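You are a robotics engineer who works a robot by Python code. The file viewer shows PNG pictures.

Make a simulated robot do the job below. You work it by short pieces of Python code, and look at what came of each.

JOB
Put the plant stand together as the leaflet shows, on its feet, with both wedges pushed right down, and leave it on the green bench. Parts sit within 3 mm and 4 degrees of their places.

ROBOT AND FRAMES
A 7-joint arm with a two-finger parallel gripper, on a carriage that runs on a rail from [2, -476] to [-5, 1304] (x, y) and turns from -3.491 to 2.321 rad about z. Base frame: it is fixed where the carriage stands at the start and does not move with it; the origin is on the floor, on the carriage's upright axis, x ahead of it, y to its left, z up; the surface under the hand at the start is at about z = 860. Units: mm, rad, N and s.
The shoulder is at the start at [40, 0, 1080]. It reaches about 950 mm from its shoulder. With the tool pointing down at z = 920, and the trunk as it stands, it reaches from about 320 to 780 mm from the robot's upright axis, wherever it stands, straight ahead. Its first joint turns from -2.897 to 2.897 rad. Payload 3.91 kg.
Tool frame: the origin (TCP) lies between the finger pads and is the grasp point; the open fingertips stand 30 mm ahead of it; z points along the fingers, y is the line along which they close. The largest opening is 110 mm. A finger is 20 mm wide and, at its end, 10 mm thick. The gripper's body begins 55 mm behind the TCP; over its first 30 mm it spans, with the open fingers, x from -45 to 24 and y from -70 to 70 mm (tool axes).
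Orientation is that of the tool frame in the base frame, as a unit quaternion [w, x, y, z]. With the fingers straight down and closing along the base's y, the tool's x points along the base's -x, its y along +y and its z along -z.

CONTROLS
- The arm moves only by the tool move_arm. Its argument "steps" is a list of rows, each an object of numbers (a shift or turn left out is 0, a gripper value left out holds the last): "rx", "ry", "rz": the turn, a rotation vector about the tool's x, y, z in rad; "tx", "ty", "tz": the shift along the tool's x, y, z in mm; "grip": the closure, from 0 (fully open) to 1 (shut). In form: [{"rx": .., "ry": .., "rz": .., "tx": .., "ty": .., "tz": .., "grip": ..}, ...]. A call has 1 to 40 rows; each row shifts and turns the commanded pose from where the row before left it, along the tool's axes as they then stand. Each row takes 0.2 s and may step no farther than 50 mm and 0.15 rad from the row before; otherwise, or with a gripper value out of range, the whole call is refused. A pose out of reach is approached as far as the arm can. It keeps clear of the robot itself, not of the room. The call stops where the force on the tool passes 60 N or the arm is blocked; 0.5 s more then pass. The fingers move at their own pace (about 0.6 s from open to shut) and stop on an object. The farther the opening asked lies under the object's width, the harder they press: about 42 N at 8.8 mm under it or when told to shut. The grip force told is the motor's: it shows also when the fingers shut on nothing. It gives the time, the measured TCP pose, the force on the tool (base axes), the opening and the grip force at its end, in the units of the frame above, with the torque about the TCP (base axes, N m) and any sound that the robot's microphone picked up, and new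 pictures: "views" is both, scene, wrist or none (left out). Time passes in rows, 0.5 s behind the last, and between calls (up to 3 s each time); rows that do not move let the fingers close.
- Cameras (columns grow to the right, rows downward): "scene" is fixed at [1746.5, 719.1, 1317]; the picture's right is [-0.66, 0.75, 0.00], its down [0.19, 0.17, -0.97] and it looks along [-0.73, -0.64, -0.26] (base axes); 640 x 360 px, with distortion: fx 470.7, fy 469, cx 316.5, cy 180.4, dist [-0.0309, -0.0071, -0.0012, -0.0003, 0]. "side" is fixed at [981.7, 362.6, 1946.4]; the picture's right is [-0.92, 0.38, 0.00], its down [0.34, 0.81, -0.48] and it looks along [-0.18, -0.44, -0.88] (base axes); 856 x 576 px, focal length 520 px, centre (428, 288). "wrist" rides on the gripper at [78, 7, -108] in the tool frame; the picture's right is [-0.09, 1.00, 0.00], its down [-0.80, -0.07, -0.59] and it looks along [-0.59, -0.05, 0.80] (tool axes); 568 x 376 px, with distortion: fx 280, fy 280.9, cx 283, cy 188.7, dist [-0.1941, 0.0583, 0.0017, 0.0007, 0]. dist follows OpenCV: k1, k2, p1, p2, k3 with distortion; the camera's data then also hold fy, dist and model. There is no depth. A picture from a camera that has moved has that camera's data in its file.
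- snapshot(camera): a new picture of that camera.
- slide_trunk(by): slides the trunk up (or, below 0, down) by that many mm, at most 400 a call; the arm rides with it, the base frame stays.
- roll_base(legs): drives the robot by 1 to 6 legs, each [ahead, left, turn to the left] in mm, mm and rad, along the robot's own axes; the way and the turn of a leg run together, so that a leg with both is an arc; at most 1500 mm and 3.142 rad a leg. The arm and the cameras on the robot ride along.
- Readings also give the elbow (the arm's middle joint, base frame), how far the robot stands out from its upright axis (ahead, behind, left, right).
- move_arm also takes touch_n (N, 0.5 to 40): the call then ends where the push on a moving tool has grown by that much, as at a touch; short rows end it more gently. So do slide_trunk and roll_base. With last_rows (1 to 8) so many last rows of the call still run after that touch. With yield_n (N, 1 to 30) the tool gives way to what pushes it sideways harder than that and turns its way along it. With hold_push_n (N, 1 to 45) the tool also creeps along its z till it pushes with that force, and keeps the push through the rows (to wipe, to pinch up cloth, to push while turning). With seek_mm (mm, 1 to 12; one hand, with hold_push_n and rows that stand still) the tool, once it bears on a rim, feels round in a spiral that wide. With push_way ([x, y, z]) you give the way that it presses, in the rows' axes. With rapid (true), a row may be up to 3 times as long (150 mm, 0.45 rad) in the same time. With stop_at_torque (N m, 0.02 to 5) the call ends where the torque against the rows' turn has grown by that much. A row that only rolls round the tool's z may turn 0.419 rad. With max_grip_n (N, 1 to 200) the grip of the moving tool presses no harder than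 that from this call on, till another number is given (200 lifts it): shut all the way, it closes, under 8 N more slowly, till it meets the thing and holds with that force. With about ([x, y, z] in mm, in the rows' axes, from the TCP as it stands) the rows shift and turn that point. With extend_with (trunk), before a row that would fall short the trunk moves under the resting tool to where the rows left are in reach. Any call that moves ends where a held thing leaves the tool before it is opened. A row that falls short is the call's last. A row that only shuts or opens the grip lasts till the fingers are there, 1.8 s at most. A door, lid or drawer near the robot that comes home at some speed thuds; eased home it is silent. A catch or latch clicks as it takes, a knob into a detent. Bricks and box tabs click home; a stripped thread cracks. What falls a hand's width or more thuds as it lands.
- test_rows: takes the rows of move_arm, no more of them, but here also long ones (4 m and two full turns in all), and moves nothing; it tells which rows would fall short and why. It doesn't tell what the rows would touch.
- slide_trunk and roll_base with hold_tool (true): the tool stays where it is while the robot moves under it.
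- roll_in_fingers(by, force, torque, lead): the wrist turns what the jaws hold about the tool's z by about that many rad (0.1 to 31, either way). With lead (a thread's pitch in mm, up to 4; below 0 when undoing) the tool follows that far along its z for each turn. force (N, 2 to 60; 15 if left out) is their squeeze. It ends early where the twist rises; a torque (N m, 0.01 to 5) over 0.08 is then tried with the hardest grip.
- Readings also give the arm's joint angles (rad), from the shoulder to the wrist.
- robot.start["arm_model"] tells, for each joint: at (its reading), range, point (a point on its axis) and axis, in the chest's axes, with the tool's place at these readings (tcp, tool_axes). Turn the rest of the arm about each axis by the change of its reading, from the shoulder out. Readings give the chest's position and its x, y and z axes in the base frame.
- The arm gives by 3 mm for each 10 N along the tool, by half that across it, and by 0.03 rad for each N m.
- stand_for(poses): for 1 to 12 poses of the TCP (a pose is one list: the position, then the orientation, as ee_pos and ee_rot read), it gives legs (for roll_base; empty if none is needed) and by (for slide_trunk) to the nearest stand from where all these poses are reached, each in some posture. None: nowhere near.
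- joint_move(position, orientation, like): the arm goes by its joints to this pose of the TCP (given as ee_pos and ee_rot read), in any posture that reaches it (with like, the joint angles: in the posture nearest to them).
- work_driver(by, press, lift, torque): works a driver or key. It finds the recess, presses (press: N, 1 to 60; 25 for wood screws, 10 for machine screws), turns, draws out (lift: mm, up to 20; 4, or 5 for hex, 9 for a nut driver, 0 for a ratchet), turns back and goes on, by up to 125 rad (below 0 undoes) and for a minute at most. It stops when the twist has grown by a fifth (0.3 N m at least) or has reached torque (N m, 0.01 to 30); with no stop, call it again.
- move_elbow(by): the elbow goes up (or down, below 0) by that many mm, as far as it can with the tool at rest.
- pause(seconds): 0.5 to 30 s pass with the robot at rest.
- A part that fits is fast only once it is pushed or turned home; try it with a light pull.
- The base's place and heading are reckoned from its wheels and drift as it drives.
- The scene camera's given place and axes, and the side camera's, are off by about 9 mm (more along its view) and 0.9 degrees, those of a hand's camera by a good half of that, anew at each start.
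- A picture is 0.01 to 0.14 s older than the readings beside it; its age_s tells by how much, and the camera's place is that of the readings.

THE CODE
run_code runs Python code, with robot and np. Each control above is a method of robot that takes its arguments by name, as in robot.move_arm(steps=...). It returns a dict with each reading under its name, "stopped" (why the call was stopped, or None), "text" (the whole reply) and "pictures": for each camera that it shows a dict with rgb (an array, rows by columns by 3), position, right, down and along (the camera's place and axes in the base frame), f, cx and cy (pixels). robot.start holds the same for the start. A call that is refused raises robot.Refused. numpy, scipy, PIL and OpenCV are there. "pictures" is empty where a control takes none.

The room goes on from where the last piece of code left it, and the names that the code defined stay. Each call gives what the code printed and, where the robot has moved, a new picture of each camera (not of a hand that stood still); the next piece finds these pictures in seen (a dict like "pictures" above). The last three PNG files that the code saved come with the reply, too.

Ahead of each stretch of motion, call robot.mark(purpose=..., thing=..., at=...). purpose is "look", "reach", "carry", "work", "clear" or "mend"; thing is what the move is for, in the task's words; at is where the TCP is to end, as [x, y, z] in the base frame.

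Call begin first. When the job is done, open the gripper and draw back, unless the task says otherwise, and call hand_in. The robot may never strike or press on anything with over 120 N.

Request:
begin()

```text
The code runs in /workdir/runs/start0.
t: 0.0
ee_pos: [461.4, -292.6, 1102.7]
ee_rot: [0.0, 0.001, 1.0, 0.0]
ft_force: [0.5, 0.1, -0.6]
wrist_torque: [0.01, 0.03, 0.01]
opening: 109.9
gripper_force: 0.0
joint angles: [0.588, 0.361, -0.023, 1.635, 0.009, 1.145, -0.613]
elbow: [181.8, -94.6, 1421.8]
trunk travel left (down, up): [-525.0, 65.0]
robot x, y, heading: [-1.8, -2.5, 0.0]
stands out: [517.0, 209.0, 1515.0, 686.0]
chest position: [-0.2, -1.0, 1080.6]
chest axes: [[1.0, 0.0, 0.0], [0.0, 1.0, 0.0], [0.0, 0.0, 1.0]]
at 0 s; pictures: scene, wrist, side
```

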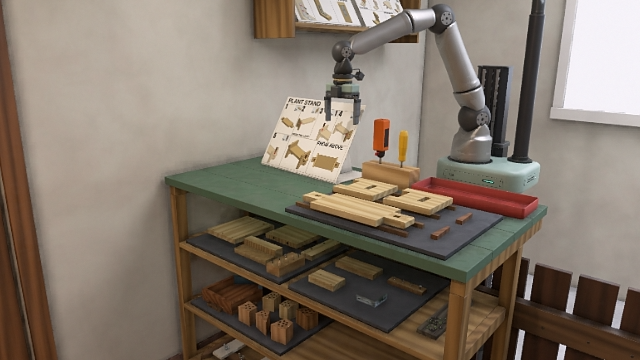

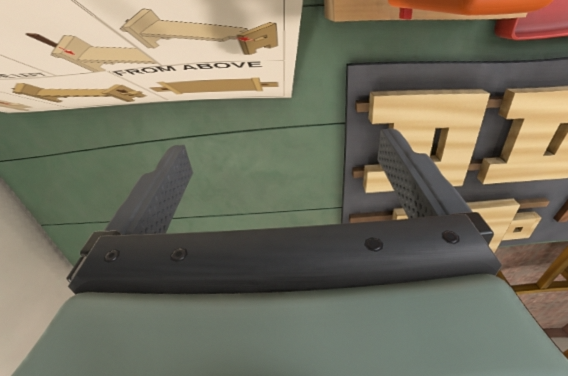

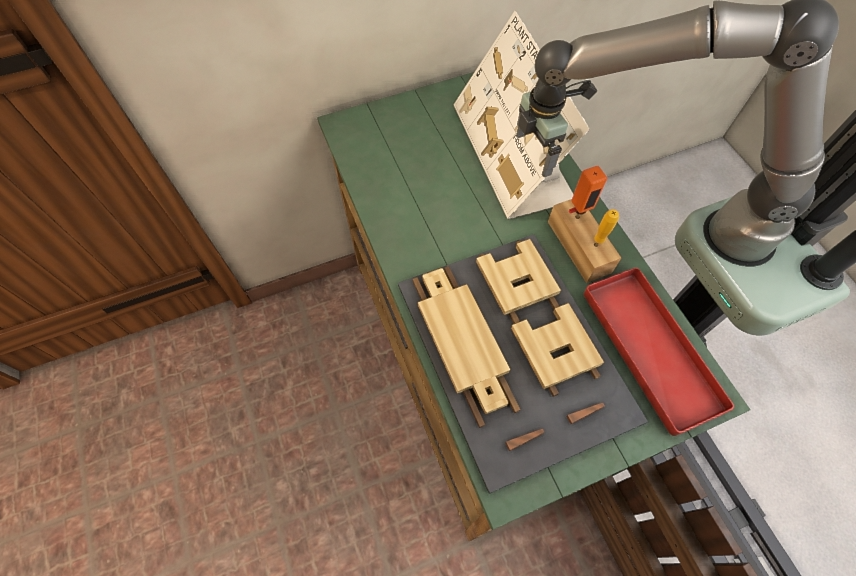

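```python
from PIL import Image
import cv2, json
S=robot.start
print(S.keys())
for k,v in S['pictures'].items():
    print(k,{a:(b if a!='rgb' else b.shape) for a,b in v.items()})
print(S['arm_model'])
def save(im,name,box=None,s=4):
    I=Image.fromarray(im)
    if box: I=I.crop(box)
    I=I.resize((int(I.width*s),int(I.height*s)),Image.LANCZOS); I.save(name)
P=S['pictures']
save(P['scene']['rgb'],'a.png',(250,85,380,195),9)
save(P['wrist']['rgb'],'b.png',(0,0,320,130),4)
save(P['side']['rgb'],'c.png',(440,0,600,230),5)
```

```text
dict_keys(['stopped', 'text', 't', 'ee_pos', 'ee_rot', 'ft_force', 'wrist_torque', 'opening', 'gripper_force', 'joint angles', 'elbow', 'trunk travel left (down, up)', 'robot x, y, heading', 'stands out', 'chest position', 'chest axes', 'pictures', 'arm_model'])
scene {'position': array([1746.5,  719.1, 1317. ]), 'right': array([-0.6597,  0.7516,  0.    ]), 'down': array([ 0.1935,  0.1699, -0.9663]), 'along': array([-0.7262, -0.6374, -0.2575]), 'f': 470.7, 'cx': 316.5, 'cy': 180.4, 'fy': 469.0, 'dist': array([-0.0309, -0.0071, -0.0012, -0.0003,  0.    ]), 'model': 'radial', 'age_s': 0.098, 'rgb': (360, 640, 3)}
wrist {'position': array([ 384.9, -285.6, 1211.4]), 'right': array([ 8.810e-02,  9.961e-01, -1.000e-04]), 'down': array([ 0.7998, -0.0707,  0.5961]), 'along': array([ 0.5938, -0.0526, -0.8029]), 'f': 280.0, 'cx': 283.0, 'cy': 188.7, 'fy': 280.9, 'dist': array([-0.1941,  0.0583,  0.0017,  0.0007,  0.    ]), 'model': 'radial', 'age_s': 0.046, 'rgb': (376, 568, 3)}
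side {'position': array([ 981.7,  362.6, 1946.4]), 'right': array([-0.9246,  0.3809,  0.    ]), 'down': array([ 0.3351,  0.8134, -0.4754]), 'along': array([-0.1811, -0.4396, -0.8798]), 'f': 520.2, 'cx': 428.0, 'cy': 288.0, 'age_s': 0.082, 'rgb': (576, 856, 3)}
{'at': [0.58835, 0.36111, -0.02199, 1.63485, 0.00838, 1.14563, -0.61226], 'range': [[-2.86234, 2.86234], [-1.46608, 2.05949], [-2.56563, 2.56563], [0.03491, 2.56563], [-2.86234, 2.86234], [-2.00713, 2.00713], [-3.00197, 3.00197]], 'point': [[40.0, 0.0, -160.0], [40.0, 0.0, 0.0], [73.5, -22.4, 106.6], [180.6, -94.8, 342.1], [279.5, -163.8, 329.1], [461.9, -292.0, 228.1], [461.9, -292.1, 158.1]], 'axis': [[0.0, 0.0, -1.0], [0.555, 0.8319, 0.0], [0.2939, -0.1961, 0.9355], [0.5719, 0.8203, -0.0078], [0.7455, -0.5237, -0.4124], [0.5748, 0.8183, -0.0001], [0.0, -0.0001, -1.0]], 'slides': [False, False, False, False, False, False, False], 'tcp': [461.9, -292.1, 23.1], 'tool_axes': [[-1.0, 0.0, 0.0], [0.0, 1.0, -0.0001], [0.0, -0.0001, -1.0]]}
at 0 s; pictures: a.png, b.png, c.png
```

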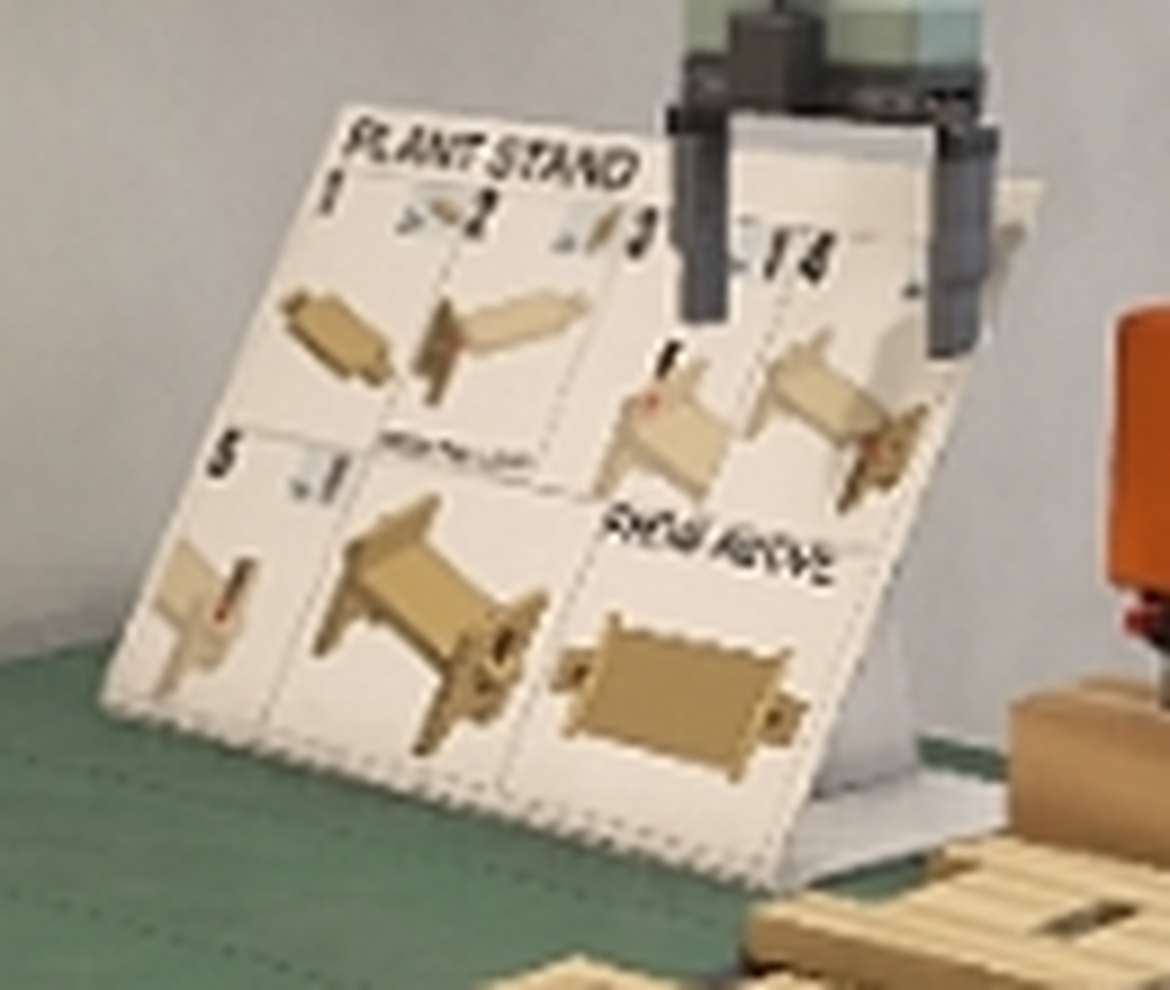

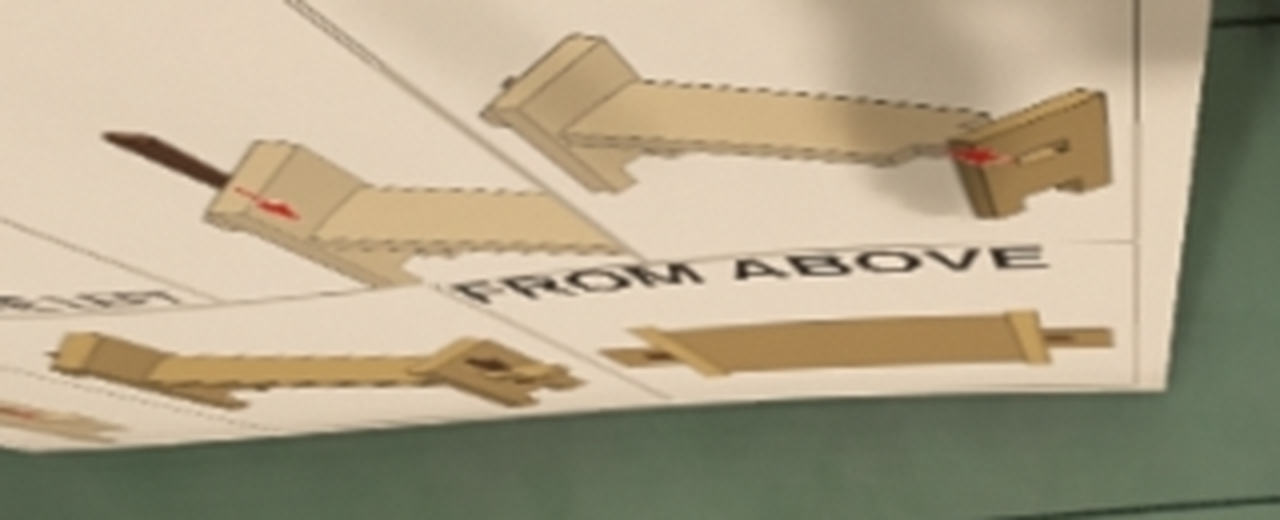

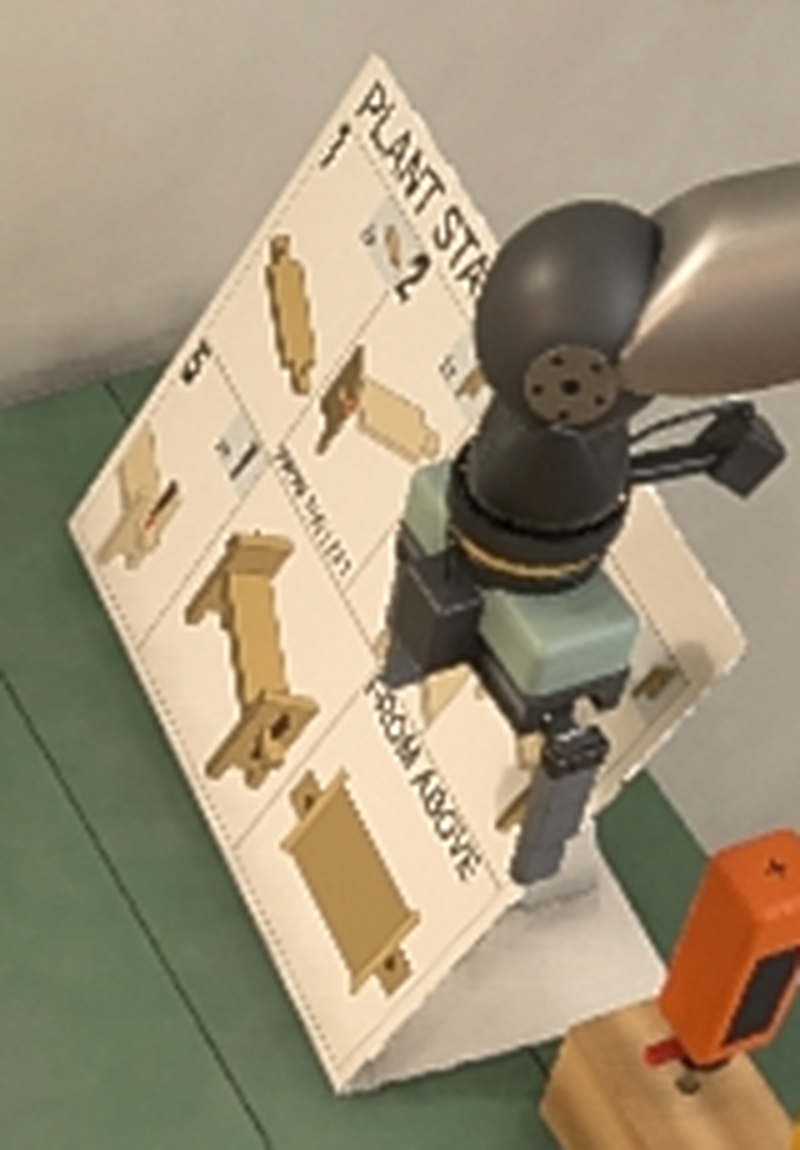

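```python
save(P['scene']['rgb'],'a.png',(275,160,515,270),6)
save(P['wrist']['rgb'],'b.png',(330,40,568,270),5)
save(P['side']['rgb'],'c.png',(390,225,660,500),5)
```

```text
at 0 s; pictures: a.png, b.png, c.png
```

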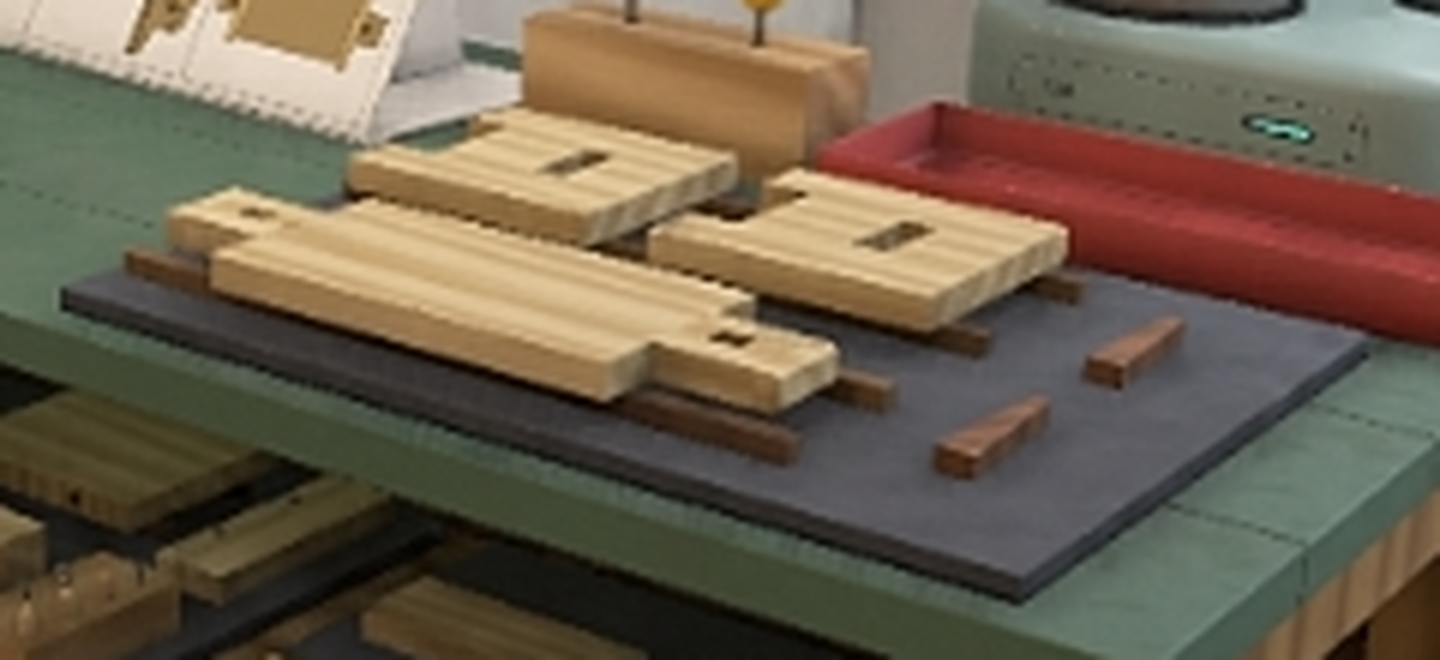

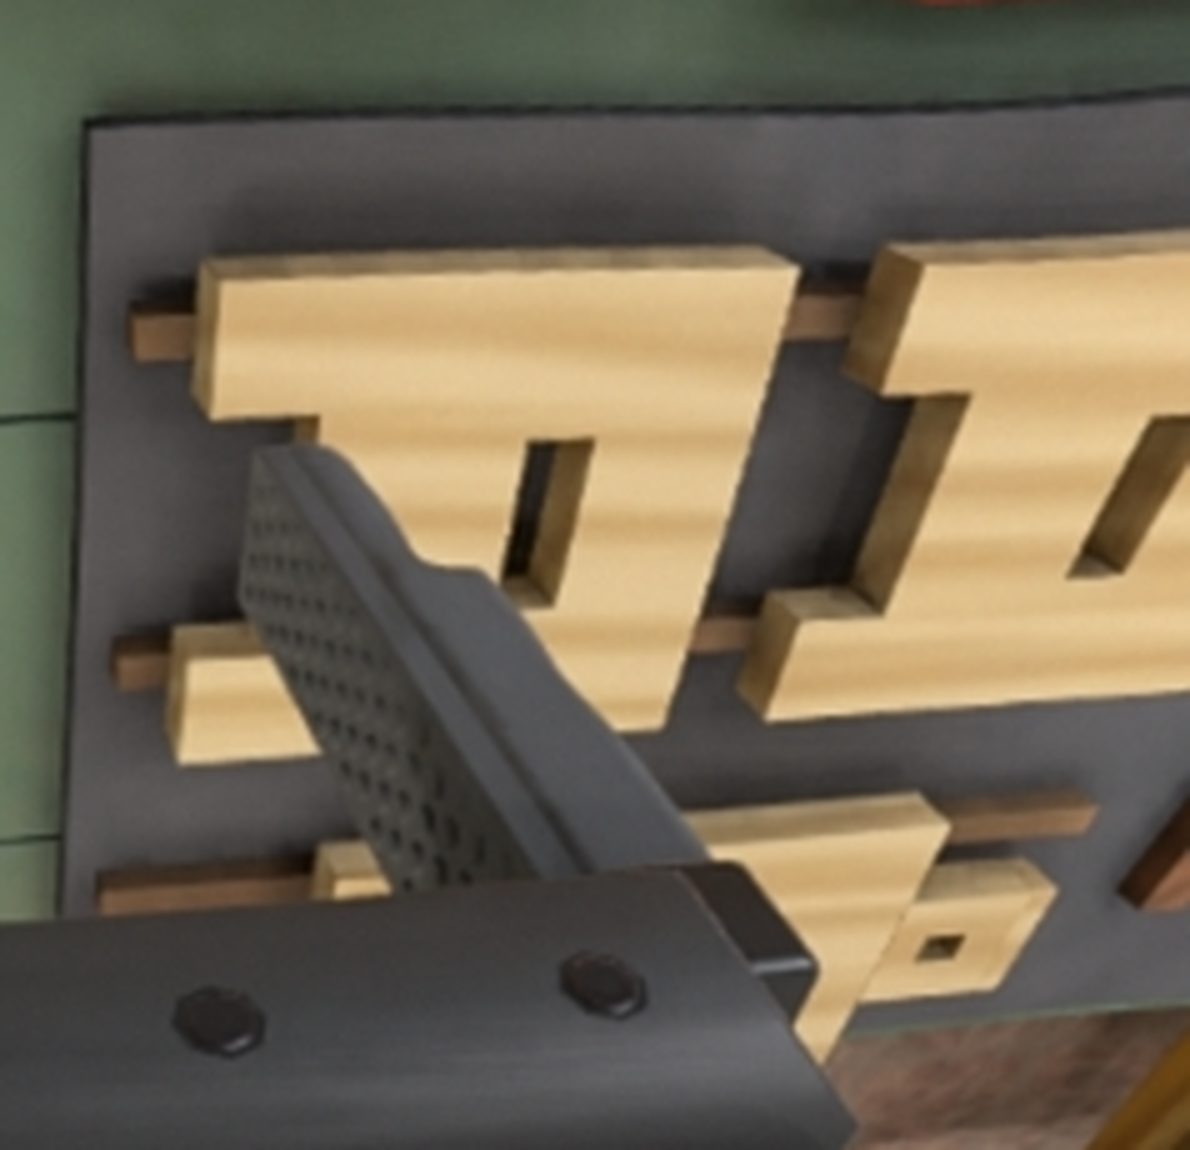

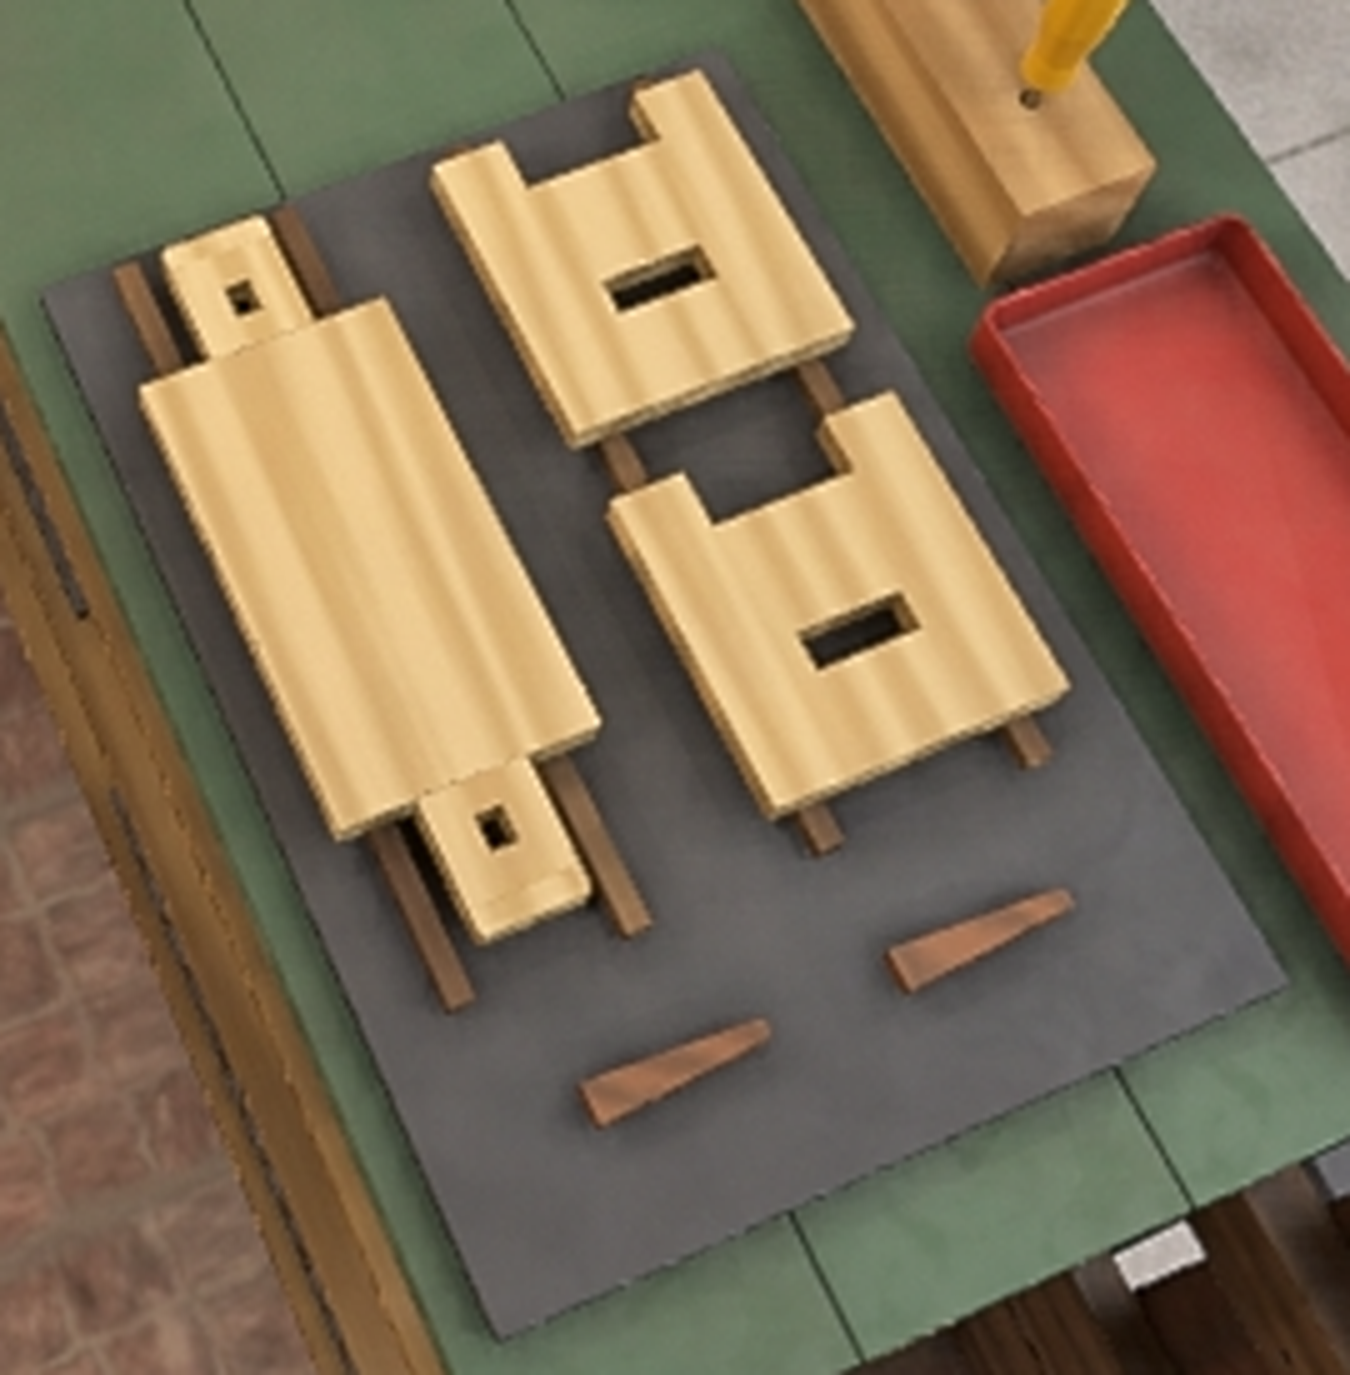

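```python
from scipy.spatial.transform import Rotation as Rot
from scipy.optimize import least_squares
np.set_printoptions(precision=2,suppress=True,linewidth=150)
def camR(c): 
    M=np.array([c['right'],c['down'],c['along']],float)
    u,s,vt=np.linalg.svd(M); return u@vt
def camK(c): return np.array([[c['f'],0,c['cx']],[0,c.get('fy',c['f']),c['cy']],[0,0,1.]])
def camD(c): return np.array(c.get('dist',np.zeros(5)),float)
def proj(c,X):
    X=np.atleast_2d(np.array(X,float)); Y=(X-c['position'])@camR(c).T
    x=Y[:,0]/Y[:,2]; y=Y[:,1]/Y[:,2]; k1,k2,p1,p2,k3=camD(c); r2=x*x+y*y
    q=1+k1*r2+k2*r2*r2+k3*r2**3
    xd=x*q+2*p1*x*y+p2*(r2+2*x*x); yd=y*q+p1*(r2+2*y*y)+2*p2*x*y
    K=camK(c); return np.c_[K[0,0]*xd+K[0,2],K[1,1]*yd+K[1,2]]
def ray(c,uv):
    p=cv2.undistortPointsIter(np.array(uv,float).reshape(-1,1,2),camK(c),camD(c),None,None,(3,100,1e-9)).reshape(-1,2)
    d=np.c_[p,np.ones(len(p))]@camR(c); return d/np.linalg.norm(d,axis=1,keepdims=True)
def onz(c,uv,z):
    d=ray(c,uv); t=(z-c['position'][2])/d[:,2]; return c['position']+d*t[:,None]
def tri(obs):
    A=np.zeros((3,3));b=np.zeros(3)
    for c,uv in obs:
        d=ray(c,uv)[0]; M=np.eye(3)-np.outer(d,d); A+=M; b+=M@c['position']
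    X=np.linalg.solve(A,b); return X,[ (proj(c,X)[0]-np.array(uv)) for c,uv in obs]
def px(off,s): return lambda x,y:(off[0]+x/s-0.5,off[1]+y/s-0.5)
sd=px((390,225),5); sc=px((275,160),6); wr=px((330,40),5)
pts={
'A_foot_xhi':dict(side=sd(433,165),scene=sc(350,155),wrist=wr(180,765)),
'A_foot_xlo':dict(side=sd(701,69),scene=sc(520,108),wrist=wr(218,279)),
'A_top_xhi':dict(side=sd(579,437),scene=sc(588,213),wrist=wr(665,728)),
'A_top_xlo':dict(side=sd(853,324),scene=sc(738,153),wrist=wr(799,267)),
'B_foot_xhi':dict(side=sd(611,501),scene=sc(650,229),wrist=wr(767,721)),
'B_foot_xlo':dict(side=sd(892,391),scene=sc(801,169),wrist=wr(924,264)),
'B_top_xhi':dict(side=sd(778,808),scene=sc(936,297)),
'B_top_xlo':dict(side=sd(1070,685),scene=sc(1069,226)),
'S_ylo_xhi':dict(side=sd(140,387),scene=sc(213,251)),
'S_ylo_xlo':dict(side=sd(385,297),scene=sc(372,198)),
'S_yhi_xhi':dict(side=sd(339,832),scene=sc(607,363)),
'S_yhi_xlo':dict(side=sd(601,720),scene=sc(755,297),wrist=wr(949,826)),
'mat_ylo_xhi':dict(side=sd(42,297),scene=sc(62,289)),
'mat_yhi_xhi':dict(side=sd(501,1338),scene=sc(1022,581)),
'mat_yhi_xlo':dict(side=sd(1288,988),scene=sc(1369,339)),
'mat_ylo_xlo':dict(side=sd(720,48),wrist=wr(90,128)),
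'hole_yhi':dict(side=sd(496,828),scene=sc(731,339),wrist=wr(940,946)),
'hole_ylo':dict(side=sd(243,298),scene=sc(258,213)),
}
for k,v in pts.items():
    X,r=tri([(P[c],uv) for c,uv in v.items()]); print(k,X,np.array(r).ravel(), 'side@z',onz(P['side'],v['side'],900)[0])
```

```text
A_foot_xhi [ 629.07 -191.19  910.83] [ 1.05 -2.08  0.33  1.83  0.95  3.08] side@z [ 630.11 -192.67  900.  ]
A_foot_xlo [ 488.2  -189.59  911.32] [ 1.26 -1.56 -1.33  1.17  4.24  0.48] side@z [ 487.72 -192.78  900.  ]
A_top_xhi [629.1  -40.2  908.24] [ 0.48 -2.38 -0.11  2.04  2.72  1.95] side@z [629.93 -38.51 900.  ]
A_top_xlo [489.61 -42.59 909.93] [ 0.55 -2.07 -0.71  1.84  4.64  1.04] side@z [488.7  -42.23 900.  ]
B_foot_xhi [629.48  -5.32 907.67] [ 1.01 -1.76 -0.69  1.86  2.7   1.76] side@z [630.85  -5.07 900.  ]
B_foot_xlo [489.54  -5.76 907.89] [ 0.68 -1.67 -1.19  1.87  5.63  0.46] side@z [489.33  -5.44 900.  ]
B_top_xhi [633.52 150.97 913.78] [ 0.83  0.66 -0.78 -0.09] side@z [629.78 146.25 900.  ]
B_top_xlo [495.97 150.24 915.52] [ 0.52  0.4  -0.45 -0.03] side@z [489.21 145.86 900.  ]
S_ylo_xhi [ 805.6  -129.23  917.69] [-0.56 -0.37  0.51  0.15] side@z [ 801.75 -136.33  900.  ]
S_ylo_xlo [ 686.23 -129.59  917.31] [-0.56 -0.38  0.49  0.12] side@z [ 680.49 -136.46  900.  ]
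S_yhi_xhi [804.46  90.44 913.94] [ 0.25  0.19 -0.24 -0.05] side@z [802.38  86.2  900.  ]
S_yhi_xlo [679.45  83.84 905.78] [ 0.79 -1.15 -1.05  1.59  2.8   1.06] side@z [680.46  83.94 900.  ]
mat_ylo_xhi [ 826.07 -206.94  886.32] [-1.27 -0.82  1.16  0.36] side@z [ 826.14 -196.47  900.  ]
mat_yhi_xhi [821.16 289.34 878.18] [ 0.94  0.88 -1.06 -0.12] side@z [825.39 288.75 900.  ]
mat_yhi_xlo [466.61 290.01 881.09] [ 0.56  0.46 -0.5  -0.01] side@z [476.27 290.09 900.  ]
mat_ylo_xlo [ 460.9  -215.45  872.68] [-0.36 -0.12  0.53 -0.59] side@z [ 473.52 -200.12  900.  ]
hole_yhi [739.46 108.85 905.92] [ 1.16 -1.5  -0.99  2.07  2.6   1.7 ] side@z [741.67 109.38 900.  ]
hole_ylo [ 746.   -153.13  918.21] [-0.58 -0.39  0.51  0.14] side@z [ 740.99 -160.82  900.  ]
at 0 s; pictures: none, as the robot has not moved
```

```python
def snap(cam,n=1):
    ims=[]
    for i in range(n):
        r=robot.snapshot(camera=cam); c=r['pictures'][cam]; ims.append(c['rgb'].astype(float))
    c=dict(c); c['rgb']=np.clip(np.mean(ims,0)+0.5,0,255).astype(np.uint8); c['f32']=np.mean(ims,0); 
    if n>1: c['sd']=np.std(ims,0).mean()
    return c,r
V0={}
for cam in ['side','scene','wrist']:
    V0[cam],r=snap(cam,6); print(cam,V0[cam]['sd'])
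print(r['text'])
save(V0['side']['rgb'],'a.png',(460,360,620,465),9)
save(V0['side']['rgb'],'b.png',(405,230,575,330),9)
save(V0['wrist']['rgb'],'c.png',(470,180,568,260),12)
```

```text
side 0.6739061859785669
scene 0.6643169685850504
wrist 3.6083425316256568
taken
at 0 s; pictures: a.png, b.png, c.png
```

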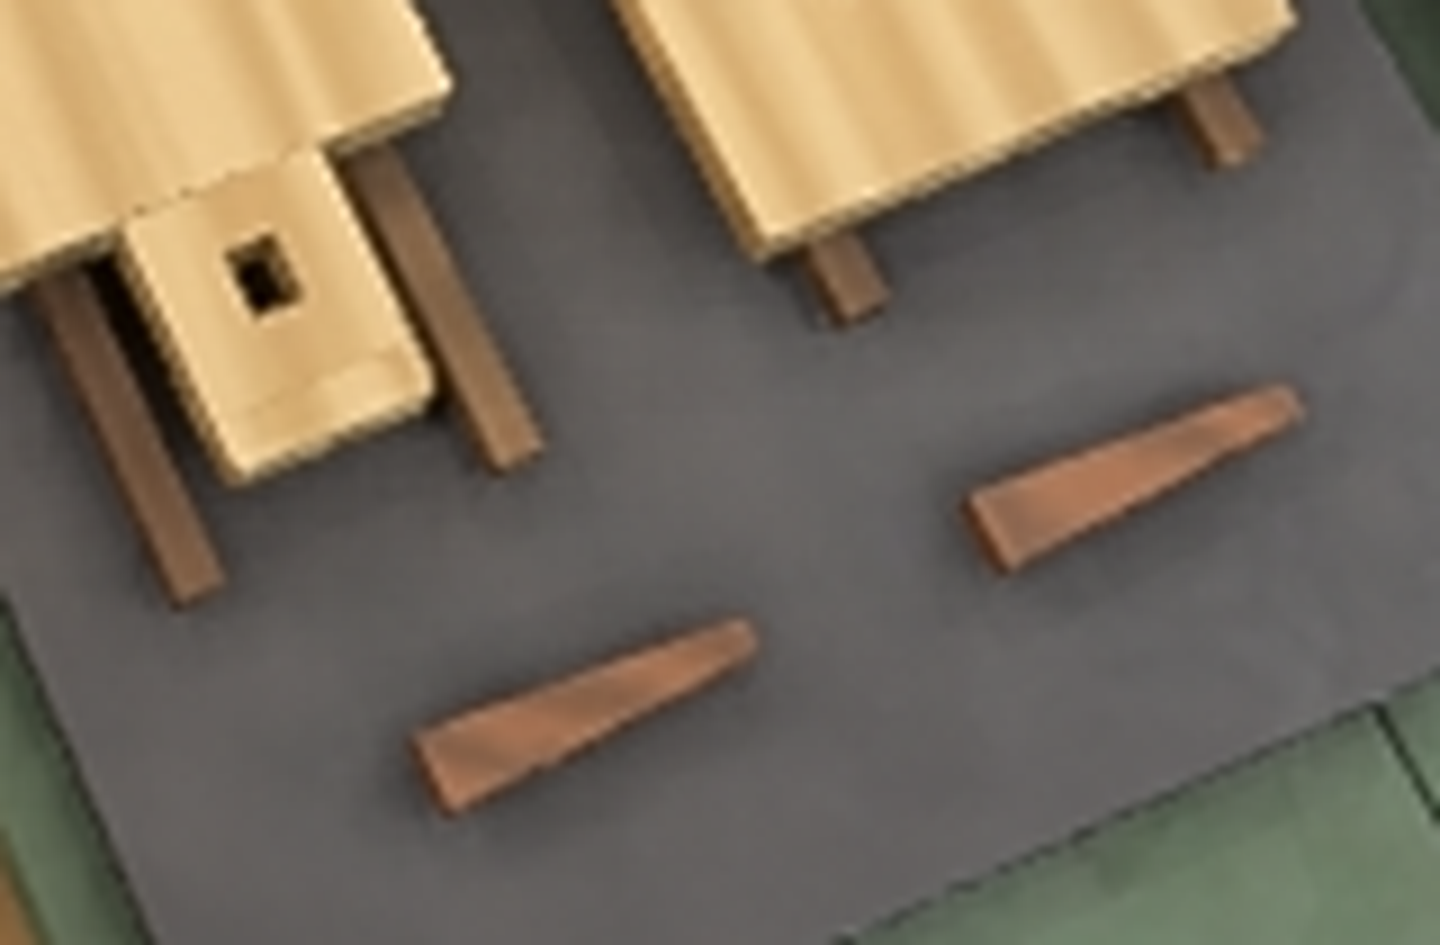

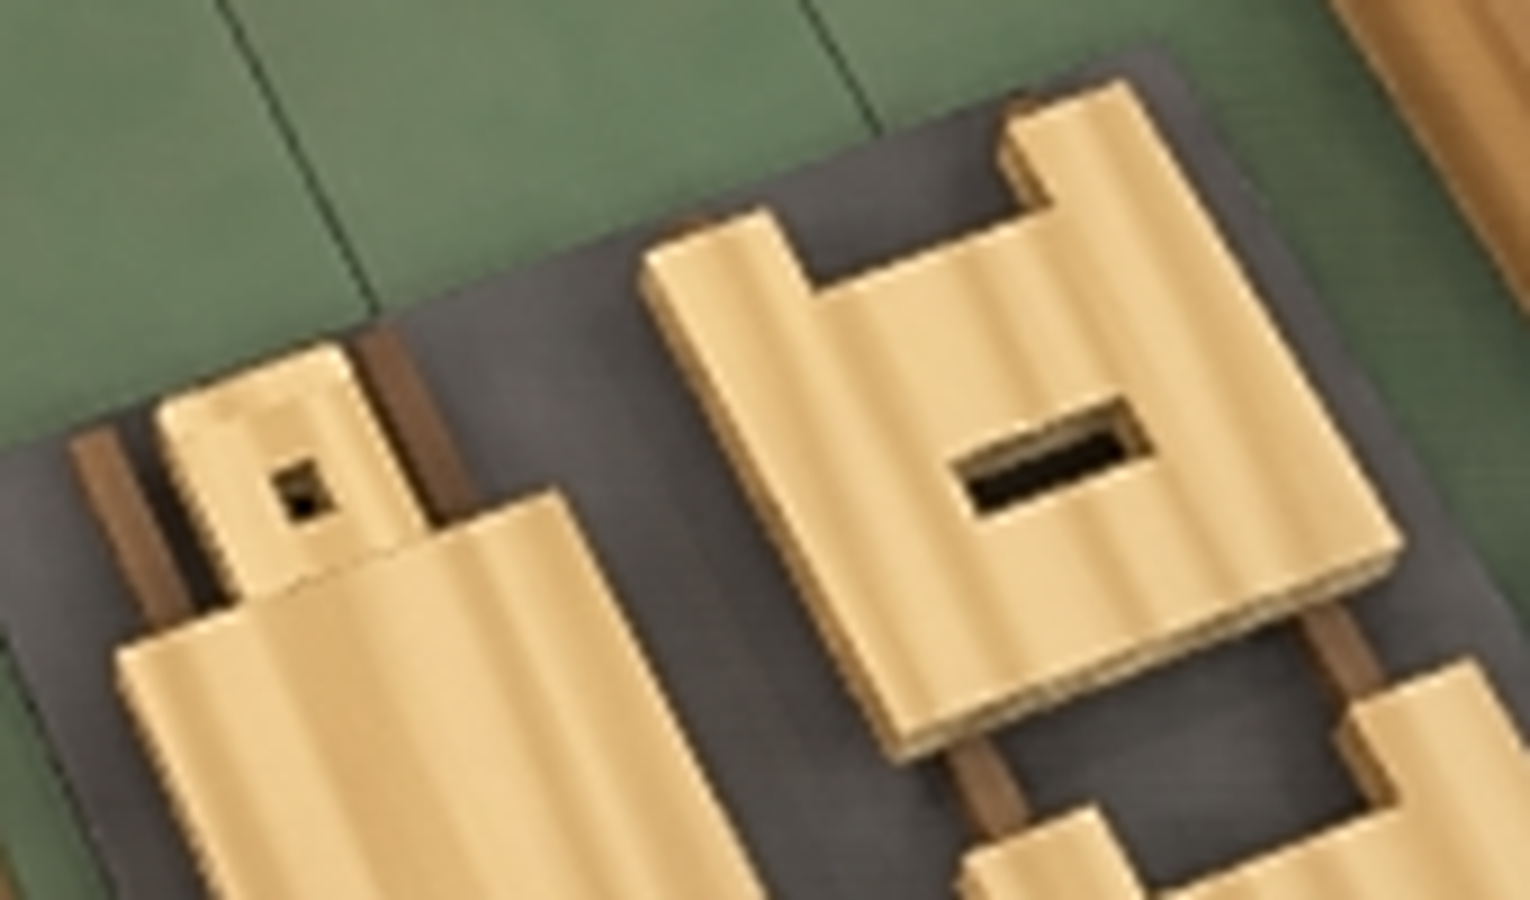

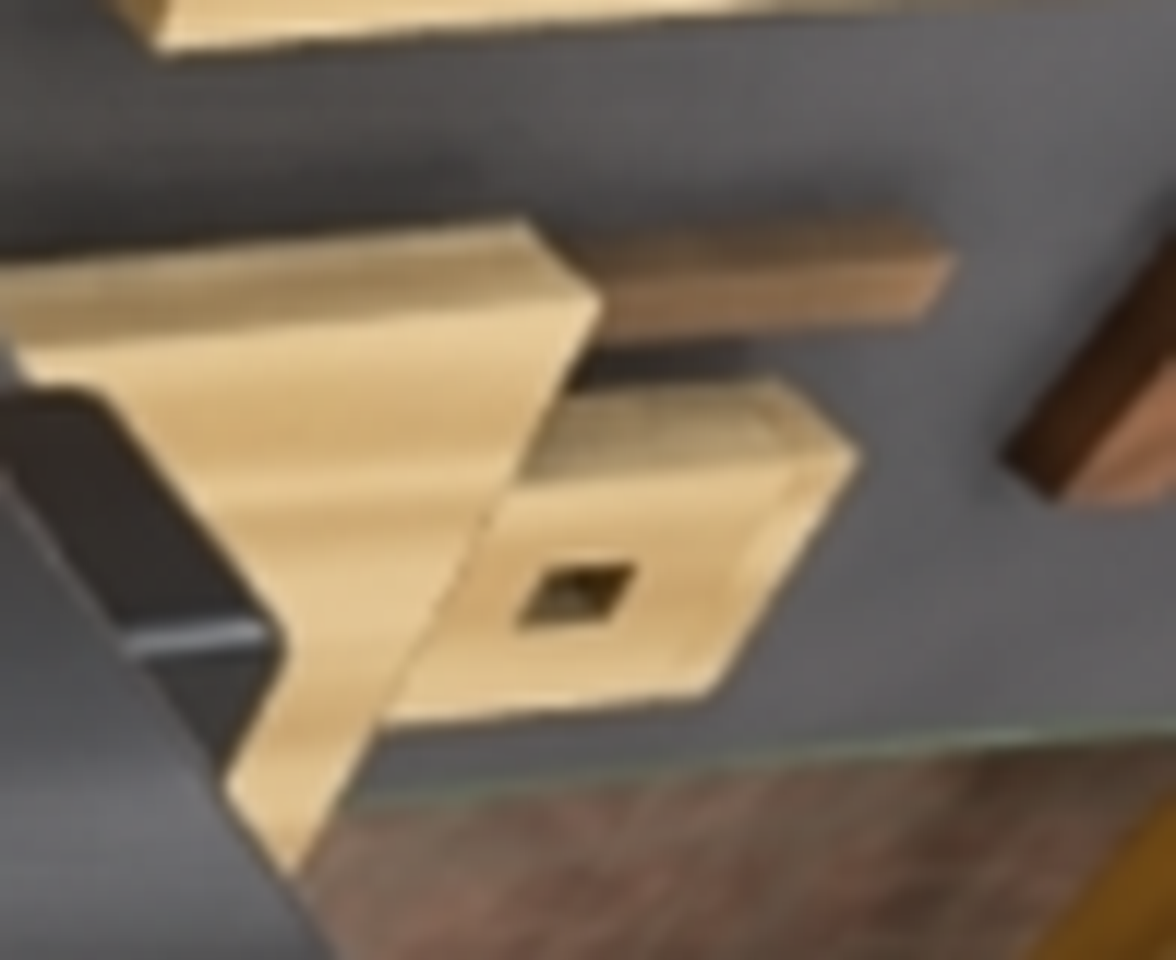

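```python
from scipy.ndimage import map_coordinates, gaussian_filter
def T_(R=np.eye(3),p=(0,0,0)):
    T=np.eye(4); T[:3,:3]=R; T[:3,3]=p; return T
def rv(v): return Rot.from_rotvec(np.array(v,float)).as_matrix()
def ap(T,X): return np.atleast_2d(np.array(X,float))@T[:3,:3].T+T[:3,3]
def q2R(q): return Rot.from_quat([q[1],q[2],q[3],q[0]]).as_matrix()
def R2q(R): q=Rot.from_matrix(R).as_quat(); return [q[3],q[0],q[1],q[2]]
def Tof(r): return T_(q2R(r['ee_rot']),r['ee_pos'])
def prism(poly,z0,z1):
    E=[];n=len(poly)
    for i in range(n):
        a=poly[i];b=poly[(i+1)%n]
        E+=[((*a,z1),(*b,z1)),((*a,z0),(*b,z0)),((*a,z0),(*a,z1))]
    return E
# end: x across, y from feet (0) to top, z thickness (centred)
def end_geo(D):
    W,H,t,nw,nh,mw,mh,mu=[D[k] for k in 'W H t nw nh mw mh mu'.split()]
    o=[(-W/2,0),(-nw/2,0),(-nw/2,nh),(nw/2,nh),(nw/2,0),(W/2,0),(W/2,H),(-W/2,H)]
    m=[(-mw/2,mu-mh/2),(mw/2,mu-mh/2),(mw/2,mu+mh/2),(-mw/2,mu+mh/2)]
    B=[(-W/2,-nw/2,0,nh),(nw/2,W/2,0,nh),(-W/2,W/2,nh,mu-mh/2),(-W/2,W/2,mu+mh/2,H),(-W/2,-mw/2,nh,H),(mw/2,W/2,nh,H),(-W/2,-nw/2,0,H),(nw/2,W/2,0,H)]
    return np.array(prism(o,-t/2,t/2)+prism(m,-t/2,t/2)),[(np.array([b[0],b[2],-t/2]),np.array([b[1],b[3],t/2])) for b in B]
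# shelf: x across, y along, z thickness (centred)
def shelf_geo(D):
    SW,SL,st,tw,tl,tt,hw,h0,h1,cl,cw,ct=[D[k] for k in 'SW SL st tw tl tt hw h0 h1 cl cw ct'.split()]
    E=[];B=[(np.array([-SW/2,-SL/2,-st/2]),np.array([SW/2,SL/2,st/2]))]
    for sx in(-1,1):
        for sz in(-1,1):
            E.append(((sx*SW/2,-SL/2,sz*st/2),(sx*SW/2,SL/2,sz*st/2)))
            for sy in(-1,1):
                E.append(((sx*SW/2,sy*SL/2,sz*st/2),(sx*tw/2,sy*SL/2,sz*st/2)))
                E.append(((sx*tw/2,sy*SL/2,sz*tt/2),(sx*tw/2,sy*(SL/2+tl-cl),sz*tt/2)))
                E.append(((sx*tw/2,sy*(SL/2+tl-cl),sz*tt/2),(sx*(tw/2-cw),sy*(SL/2+tl),sz*(tt/2-ct))))
    for sy in(-1,1):
        y=sy*(SL/2+tl)
        for s in(-1,1):
            E.append(((s*SW/2,sy*SL/2,-st/2),(s*SW/2,sy*SL/2,st/2)))
            E.append(((-(tw/2-cw),y,s*(tt/2-ct)),((tw/2-cw),y,s*(tt/2-ct))))
            E.append(((s*(tw/2-cw),y,-(tt/2-ct)),(s*(tw/2-cw),y,(tt/2-ct))))
        h=[(-hw/2,sy*(SL/2+h0)),(hw/2,sy*(SL/2+h0)),(hw/2,sy*(SL/2+h1)),(-hw/2,sy*(SL/2+h1))]
        for i in range(4): E.append(((*h[i],tt/2),(*h[(i+1)%4],tt/2)))
        for a,b in [((-tw/2,SL/2-1,-tt/2),(tw/2,SL/2+tl-cl,tt/2)),((-tw/2+cw,SL/2,-tt/2+ct),(tw/2-cw,SL/2+tl,tt/2-ct))]:
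            a=np.array(a)*[1,sy,1];b=np.array(b)*[1,sy,1];B.append((np.minimum(a,b),np.maximum(a,b)))
    return np.array(E),B
# wedge: x from head (0) to tip (wl), y from straight side (0) to sloped, z thickness
def wedge_geo(D):
    wl,w0,w1,wt=[D[k] for k in 'wl w0 w1 wt'.split()]
    B=[(np.array([0,0,-wt/2]),np.array([wl*f,w0+(w1-w0)*f,wt/2])) for f in np.linspace(0.05,1,20)]
    return np.array(prism([(0,0),(wl,0),(wl,w1),(0,w0)],-wt/2,wt/2)),B
def box_geo(a,b):
    return np.array(prism([(a[0],a[1]),(b[0],a[1]),(b[0],b[1]),(a[0],b[1])],a[2],b[2])),[(np.array(a,float),np.array(b,float))]
def visible(C,X,objs,eps=0.35):
    vis=np.ones(len(X),bool)
    for T,(E,B) in objs:
        Ti=np.linalg.inv(T); x=ap(Ti,X); c=ap(Ti,C)[0]; d=c-x; d=np.where(abs(d)<1e-9,1e-9,d)
        for a,b in B:
            t0=(a+eps-x)/d; t1=(b-eps-x)/d
            lo=np.minimum(t0,t1).max(1); hi=np.maximum(t0,t1).min(1)
            vis&=~((hi>np.maximum(lo,0))&(lo<1))
    return vis
def samples(E,step=3,m=2.0):
    I=[];F=[]
    for i,(a,b) in enumerate(E):
        L=np.linalg.norm(b-a)
        if L<2*m+0.5: continue
        n=max(2,int((L-2*m)/step)+1); f=np.linspace(m/L,1-m/L,n); I+=[i]*n; F+=list(f)
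    return np.array(I),np.array(F)
def pts_on(E,I,F): return E[I,0]*(1-F[:,None])+E[I,1]*F[:,None]
def infront(c,X):
    Y=(X-c['position'])@camR(c).T; return (Y[:,2]>10)&(np.hypot(Y[:,0],Y[:,1])<1.75*Y[:,2])
def overlay(c,objs,name,box=None,s=4,extra=None):
    im=c['rgb']; box=box or (0,0,im.shape[1],im.shape[0])
    I=np.array(Image.fromarray(im).crop(box).resize((int((box[2]-box[0])*s),int((box[3]-box[1])*s)),Image.BICUBIC))
    for T,(E,B) in objs:
        i,f=samples(E,1.5,0.0); X=ap(T,pts_on(E,i,f)); X=X[visible(c['position'],X,objs)&infront(c,X)]
        if len(X):
          for u in (proj(c,X)+0.5-box[:2])*s: 
            if abs(u).max()<1e4: cv2.circle(I,(int(u[0]),int(u[1])),1,(0,60,255),-1)
    if extra is not None:
        for u in (proj(c,extra)+0.5-box[:2])*s: cv2.circle(I,(int(u[0]),int(u[1])),4,(255,0,0),1)
    Image.fromarray(I).save(name)
def adj(c,d):
    # d: 3 shifts (camera axes, mm), 3 turns (camera axes, mrad)
    R=camR(c); o=dict(c); o['position']=c['position']+R.T@np.array(d[:3]); R2=rv(np.array(d[3:6])*1e-3).T@R
    o['right'],o['down'],o['along']=R2; return o
# first: bundle on picked corners
names=list(pts)
X0=np.array([tri([(P[c],uv) for c,uv in pts[k].items()])[0] for k in names])
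cams=['side','scene','wrist']
def res(p):
    C={c:adj(P[c],p[6*i:6*i+6]) for i,c in enumerate(cams)}; X=p[18:-2].reshape(-1,3); r=[]
    for k,x in zip(names,X):
        for c,uv in pts[k].items(): r+=list((proj(C[c],x)[0]-uv)/0.35)
        r.append((x[2]-(p[-1] if k.startswith('mat') else p[-2]))/1.0)
    for i,s in enumerate([1,1,.55]): r+=list(p[6*i:6*i+6]/(np.array([4.5,4.5,7,9,9,9])*s))
    return np.array(r)
o=least_squares(res,np.r_[np.zeros(18),X0.ravel(),905,870],loss='soft_l1')
print(o.cost,o.x[:18].reshape(3,6),o.x[-2:])
for k,x in zip(names,o.x[18:-2].reshape(-1,3)): print(k,x)
dc={c:o.x[6*i:6*i+6] for i,c in enumerate(cams)}; zt=o.x[-2]
Cs=adj(P['side'],dc['side'])
a=px((460,360),9); b=px((405,230),9)
print('wedge1',onz(Cs,[a(415,740),a(455,812),a(762,645),a(742,617)],o.x[-1]+12))
print('wedge2',onz(Cs,[a(970,497),a(1008,570),a(1306,407),a(1286,383)],o.x[-1]+12))
print('hole',onz(Cs,[a(226,253),a(272,234),a(301,297),a(256,317)],zt))
print('ten',onz(Cs,[a(122,222),a(318,147),a(435,385),a(240,472),b(157,405),b(335,342),b(435,528),b(235,603)],zt))
print('mort',onz(Cs,[b(946,463),b(1124,395),b(1158,451),b(978,522),b(768,207),b(814,295),b(1053,205),b(1007,123)],zt))
print('bench',onz(Cs,[(318,117),(493,528),(750,408)],860))
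```

```text
16.181159831727236 [[  1.68   1.82  -3.78  -3.54  -3.35  -4.77]
 [ -3.15   3.64   5.5  -11.02   1.73  -9.42]
 [ -0.     0.43  -2.    -0.09   0.84  -1.26]] [898.04 866.32]
A_foot_xhi [ 634.29 -188.32  898.16]
A_foot_xlo [ 491.76 -189.48  897.55]
A_top_xhi [633.57 -35.72 897.93]
A_top_xlo [491.71 -38.77 898.46]
B_foot_xhi [633.72  -0.7  898.07]
B_foot_xlo [491.76  -2.34 897.44]
B_top_xhi [631.6  150.92 897.95]
B_top_xlo [491.04 149.31 898.24]
S_ylo_xhi [ 805.94 -131.43  898.34]
S_ylo_xlo [ 684.62 -132.64  897.74]
S_yhi_xhi [805.18  91.38 898.23]
S_yhi_xlo [683.63  88.66 898.11]
mat_ylo_xhi [ 826.67 -209.12  866.39]
mat_yhi_xhi [822.29 292.54 866.27]
mat_yhi_xlo [461.89 291.32 866.38]
mat_ylo_xlo [ 462.52 -214.19  866.25]
hole_yhi [744.09 114.07 898.05]
hole_ylo [ 745.25 -156.33  898.16]
wedge1 [[753.75 219.02 878.32]
 [752.42 236.48 878.32]
 [671.79 229.55 878.32]
 [673.02 222.28 878.32]]
wedge2 [[611.69 217.69 878.32]
 [611.89 235.61 878.32]
 [529.3  228.53 878.32]
 [530.65 221.89 878.32]]
hole [[749.83 106.17 898.04]
 [738.05 106.06 898.04]
 [738.26 122.09 898.04]
 [749.84 122.46 898.04]]
ten [[ 769.03   90.41  898.04]
 [ 719.14   91.13  898.04]
 [ 718.8   152.13  898.04]
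 [ 768.43  153.53  898.04]
 [ 770.32 -194.02  898.04]
 [ 720.43 -194.13  898.04]
 [ 718.08 -133.95  898.04]
 [ 773.38 -133.2   898.04]]
mort [[ 589.15 -102.05  898.04]
 [ 537.59 -102.82  898.04]
 [ 537.14  -84.75  898.04]
 [ 589.22  -83.55  898.04]
 [ 598.39 -189.24  898.04]
 [ 598.83 -160.17  898.04]
 [ 528.32 -161.48  898.04]
 [ 527.99 -189.17  898.04]]
bench [[ 846.84 -812.21  860.  ]
 [ 843.02  352.33  860.  ]
 [ 240.67  347.62  860.  ]]
at 0 s; pictures: none, as the robot has not moved
```

```python
def measure(c,objs,which,rng=2.0,step=3,mask=None,gmin=6,occl=None):
    # returns per object: (edge idx, frac, found pixel, normal, weight)
    im=c.get('f32',c['rgb']).astype(float); H,W=im.shape[:2]; out={}
    allp=[]
    for j,(T,(E,B)) in enumerate(objs):
        i,f=samples(E,0.7,0.0); X=ap(T,pts_on(E,i,f)); v=visible(c['position'],X,objs+(occl or []))&infront(c,X)
        if v.any(): allp.append(np.c_[proj(c,X[v]),i[v]+1000*j])
    allp=np.vstack(allp)
    from scipy.spatial import cKDTree
    tree=cKDTree(allp[:,:2])
    for j in which:
        T,(E,B)=objs[j]; i,f=samples(E,step); X=ap(T,pts_on(E,i,f)); v=visible(c['position'],X,objs+(occl or []))&infront(c,X)
        i,f,X=i[v],f[v],X[v]
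        if len(i)==0: continue
        d=(E[i,1]-E[i,0])@T[:3,:3].T; d/=np.linalg.norm(d,axis=1,keepdims=True)
        u=proj(c,X); t=proj(c,X+d*0.5)-u; t/=np.linalg.norm(t,axis=1,keepdims=True)+1e-9; n=np.c_[-t[:,1],t[:,0]]
        ok=(u[:,0]>4)&(u[:,0]<W-5)&(u[:,1]>4)&(u[:,1]<H-5)
        for k in np.where(ok)[0]:
            nb=allp[tree.query_ball_point(u[k],1.9)]
            if (nb[:,2]!=i[k]+1000*j).any(): ok[k]=False
        if mask is not None:
            uu=np.clip(np.round(u).astype(int),0,[W-1,H-1]); ok&=~mask[uu[:,1],uu[:,0]]
        i,f,u,t,n=i[ok],f[ok],u[ok],t[ok],n[ok]
        if len(i)==0: continue
        s=np.arange(-rng-0.5,rng+0.51,0.125); pr=np.zeros((len(i),len(s),3))
        for a in(-0.8,0,0.8):
            q=u[:,None]+s[None,:,None]*n[:,None]+a*t[:,None]
            for ch in range(3): pr[:,:,ch]+=cv2.remap(im[:,:,ch].astype(np.float32),q[...,0].astype(np.float32),q[...,1].astype(np.float32),cv2.INTER_CUBIC)/3
        g=np.linalg.norm(pr[:,8:]-pr[:,:-8],axis=2); ss=s[4:-4]
        k=(g*np.exp(-ss**2/(2*(1.5*rng)**2))).argmax(1); gm=g[np.arange(len(k)),k]
        w=np.clip(g-0.7*gm[:,None],0,None)*(abs(ss[None]-ss[k][:,None])<1.0); off=(w*ss).sum(1)/(w.sum(1)+1e-9)
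        ok=(gm>gmin)&(k>0)&(k<len(ss)-1)
        out[j]=(i[ok],f[ok],(u+off[:,None]*n)[ok],n[ok],np.clip(gm[ok]/40,0.2,1))
    return out
def edge_res(c,objs,M):
    r=[]
    for j,(i,f,u,n,w) in M.items():
        T,(E,B)=objs[j]
        if len(i): r.append(((proj(c,ap(T,pts_on(E,i,f)))-u)*n).sum(1)*w)
    return np.concatenate(r) if r else np.zeros(0)
D=dict(W=141,H=151,t=20,nw=70.5,nh=28,mw=51.5,mh=18.5,mu=96,SW=121.5,SL=222,st=20,tw=50,tl=62,tt=18,hw=12,h0=16,h1=32,cl=8,cw=1,ct=1,wl=81,w0=18,w1=7,wt=11)
def Rz(a): return rv([0,0,a])
Q=dict(Ax=563,Ay=-189,Aa=0.012,Bx=562.5,By=-1.5,Ba=0.012,Sx=744.8,Sy=-21,Sa=0.004,zb=878,zm=866.3,w1x=753,w1y=236.5,w1a=np.pi+0.08,w2x=612,w2y=235.6,w2a=np.pi+0.08,mx0=462,mx1=824,my0=-212,my1=292)
def world0(D,Q):
    ge=end_geo(D); gs=shelf_geo(D); gw=wedge_geo(D)
    return [(T_(Rz(Q['Aa']),(Q['Ax'],Q['Ay'],Q['zb']+D['t']/2)),ge),(T_(Rz(Q['Ba']),(Q['Bx'],Q['By'],Q['zb']+D['t']/2)),ge),
            (T_(Rz(Q['Sa']),(Q['Sx'],Q['Sy'],Q['zb']+D['st']/2)),gs),
            (T_(Rz(Q['w1a']),(Q['w1x'],Q['w1y'],Q['zm']+D['wt']/2)),gw),(T_(Rz(Q['w2a']),(Q['w2x'],Q['w2y'],Q['zm']+D['wt']/2)),gw)]
wmask=np.zeros((376,568),np.uint8)
cv2.fillPoly(wmask,[np.array([(0,376),(0,300),(60,240),(165,142),(195,142),(197,182),(172,228),(405,216),(375,162),(377,126),(399,126),(415,149),(431,152),(472,209),(482,210),(497,232),(493,247),(505,268),(568,330),(568,376)])],1)
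wmask=cv2.dilate(wmask,np.ones((5,5),np.uint8))>0
O=world0(D,Q)
overlay(adj(V0['side'],dc['side']),O,'a.png',(405,230,625,465),6)
overlay(adj(V0['scene'],dc['scene']),O,'b.png',(290,170,480,250),8)
overlay(adj(V0['wrist'],dc['wrist']),O,'c.png',(330,70,568,270),6)
```

```text
at 0 s; pictures: a.png, b.png, c.png
```

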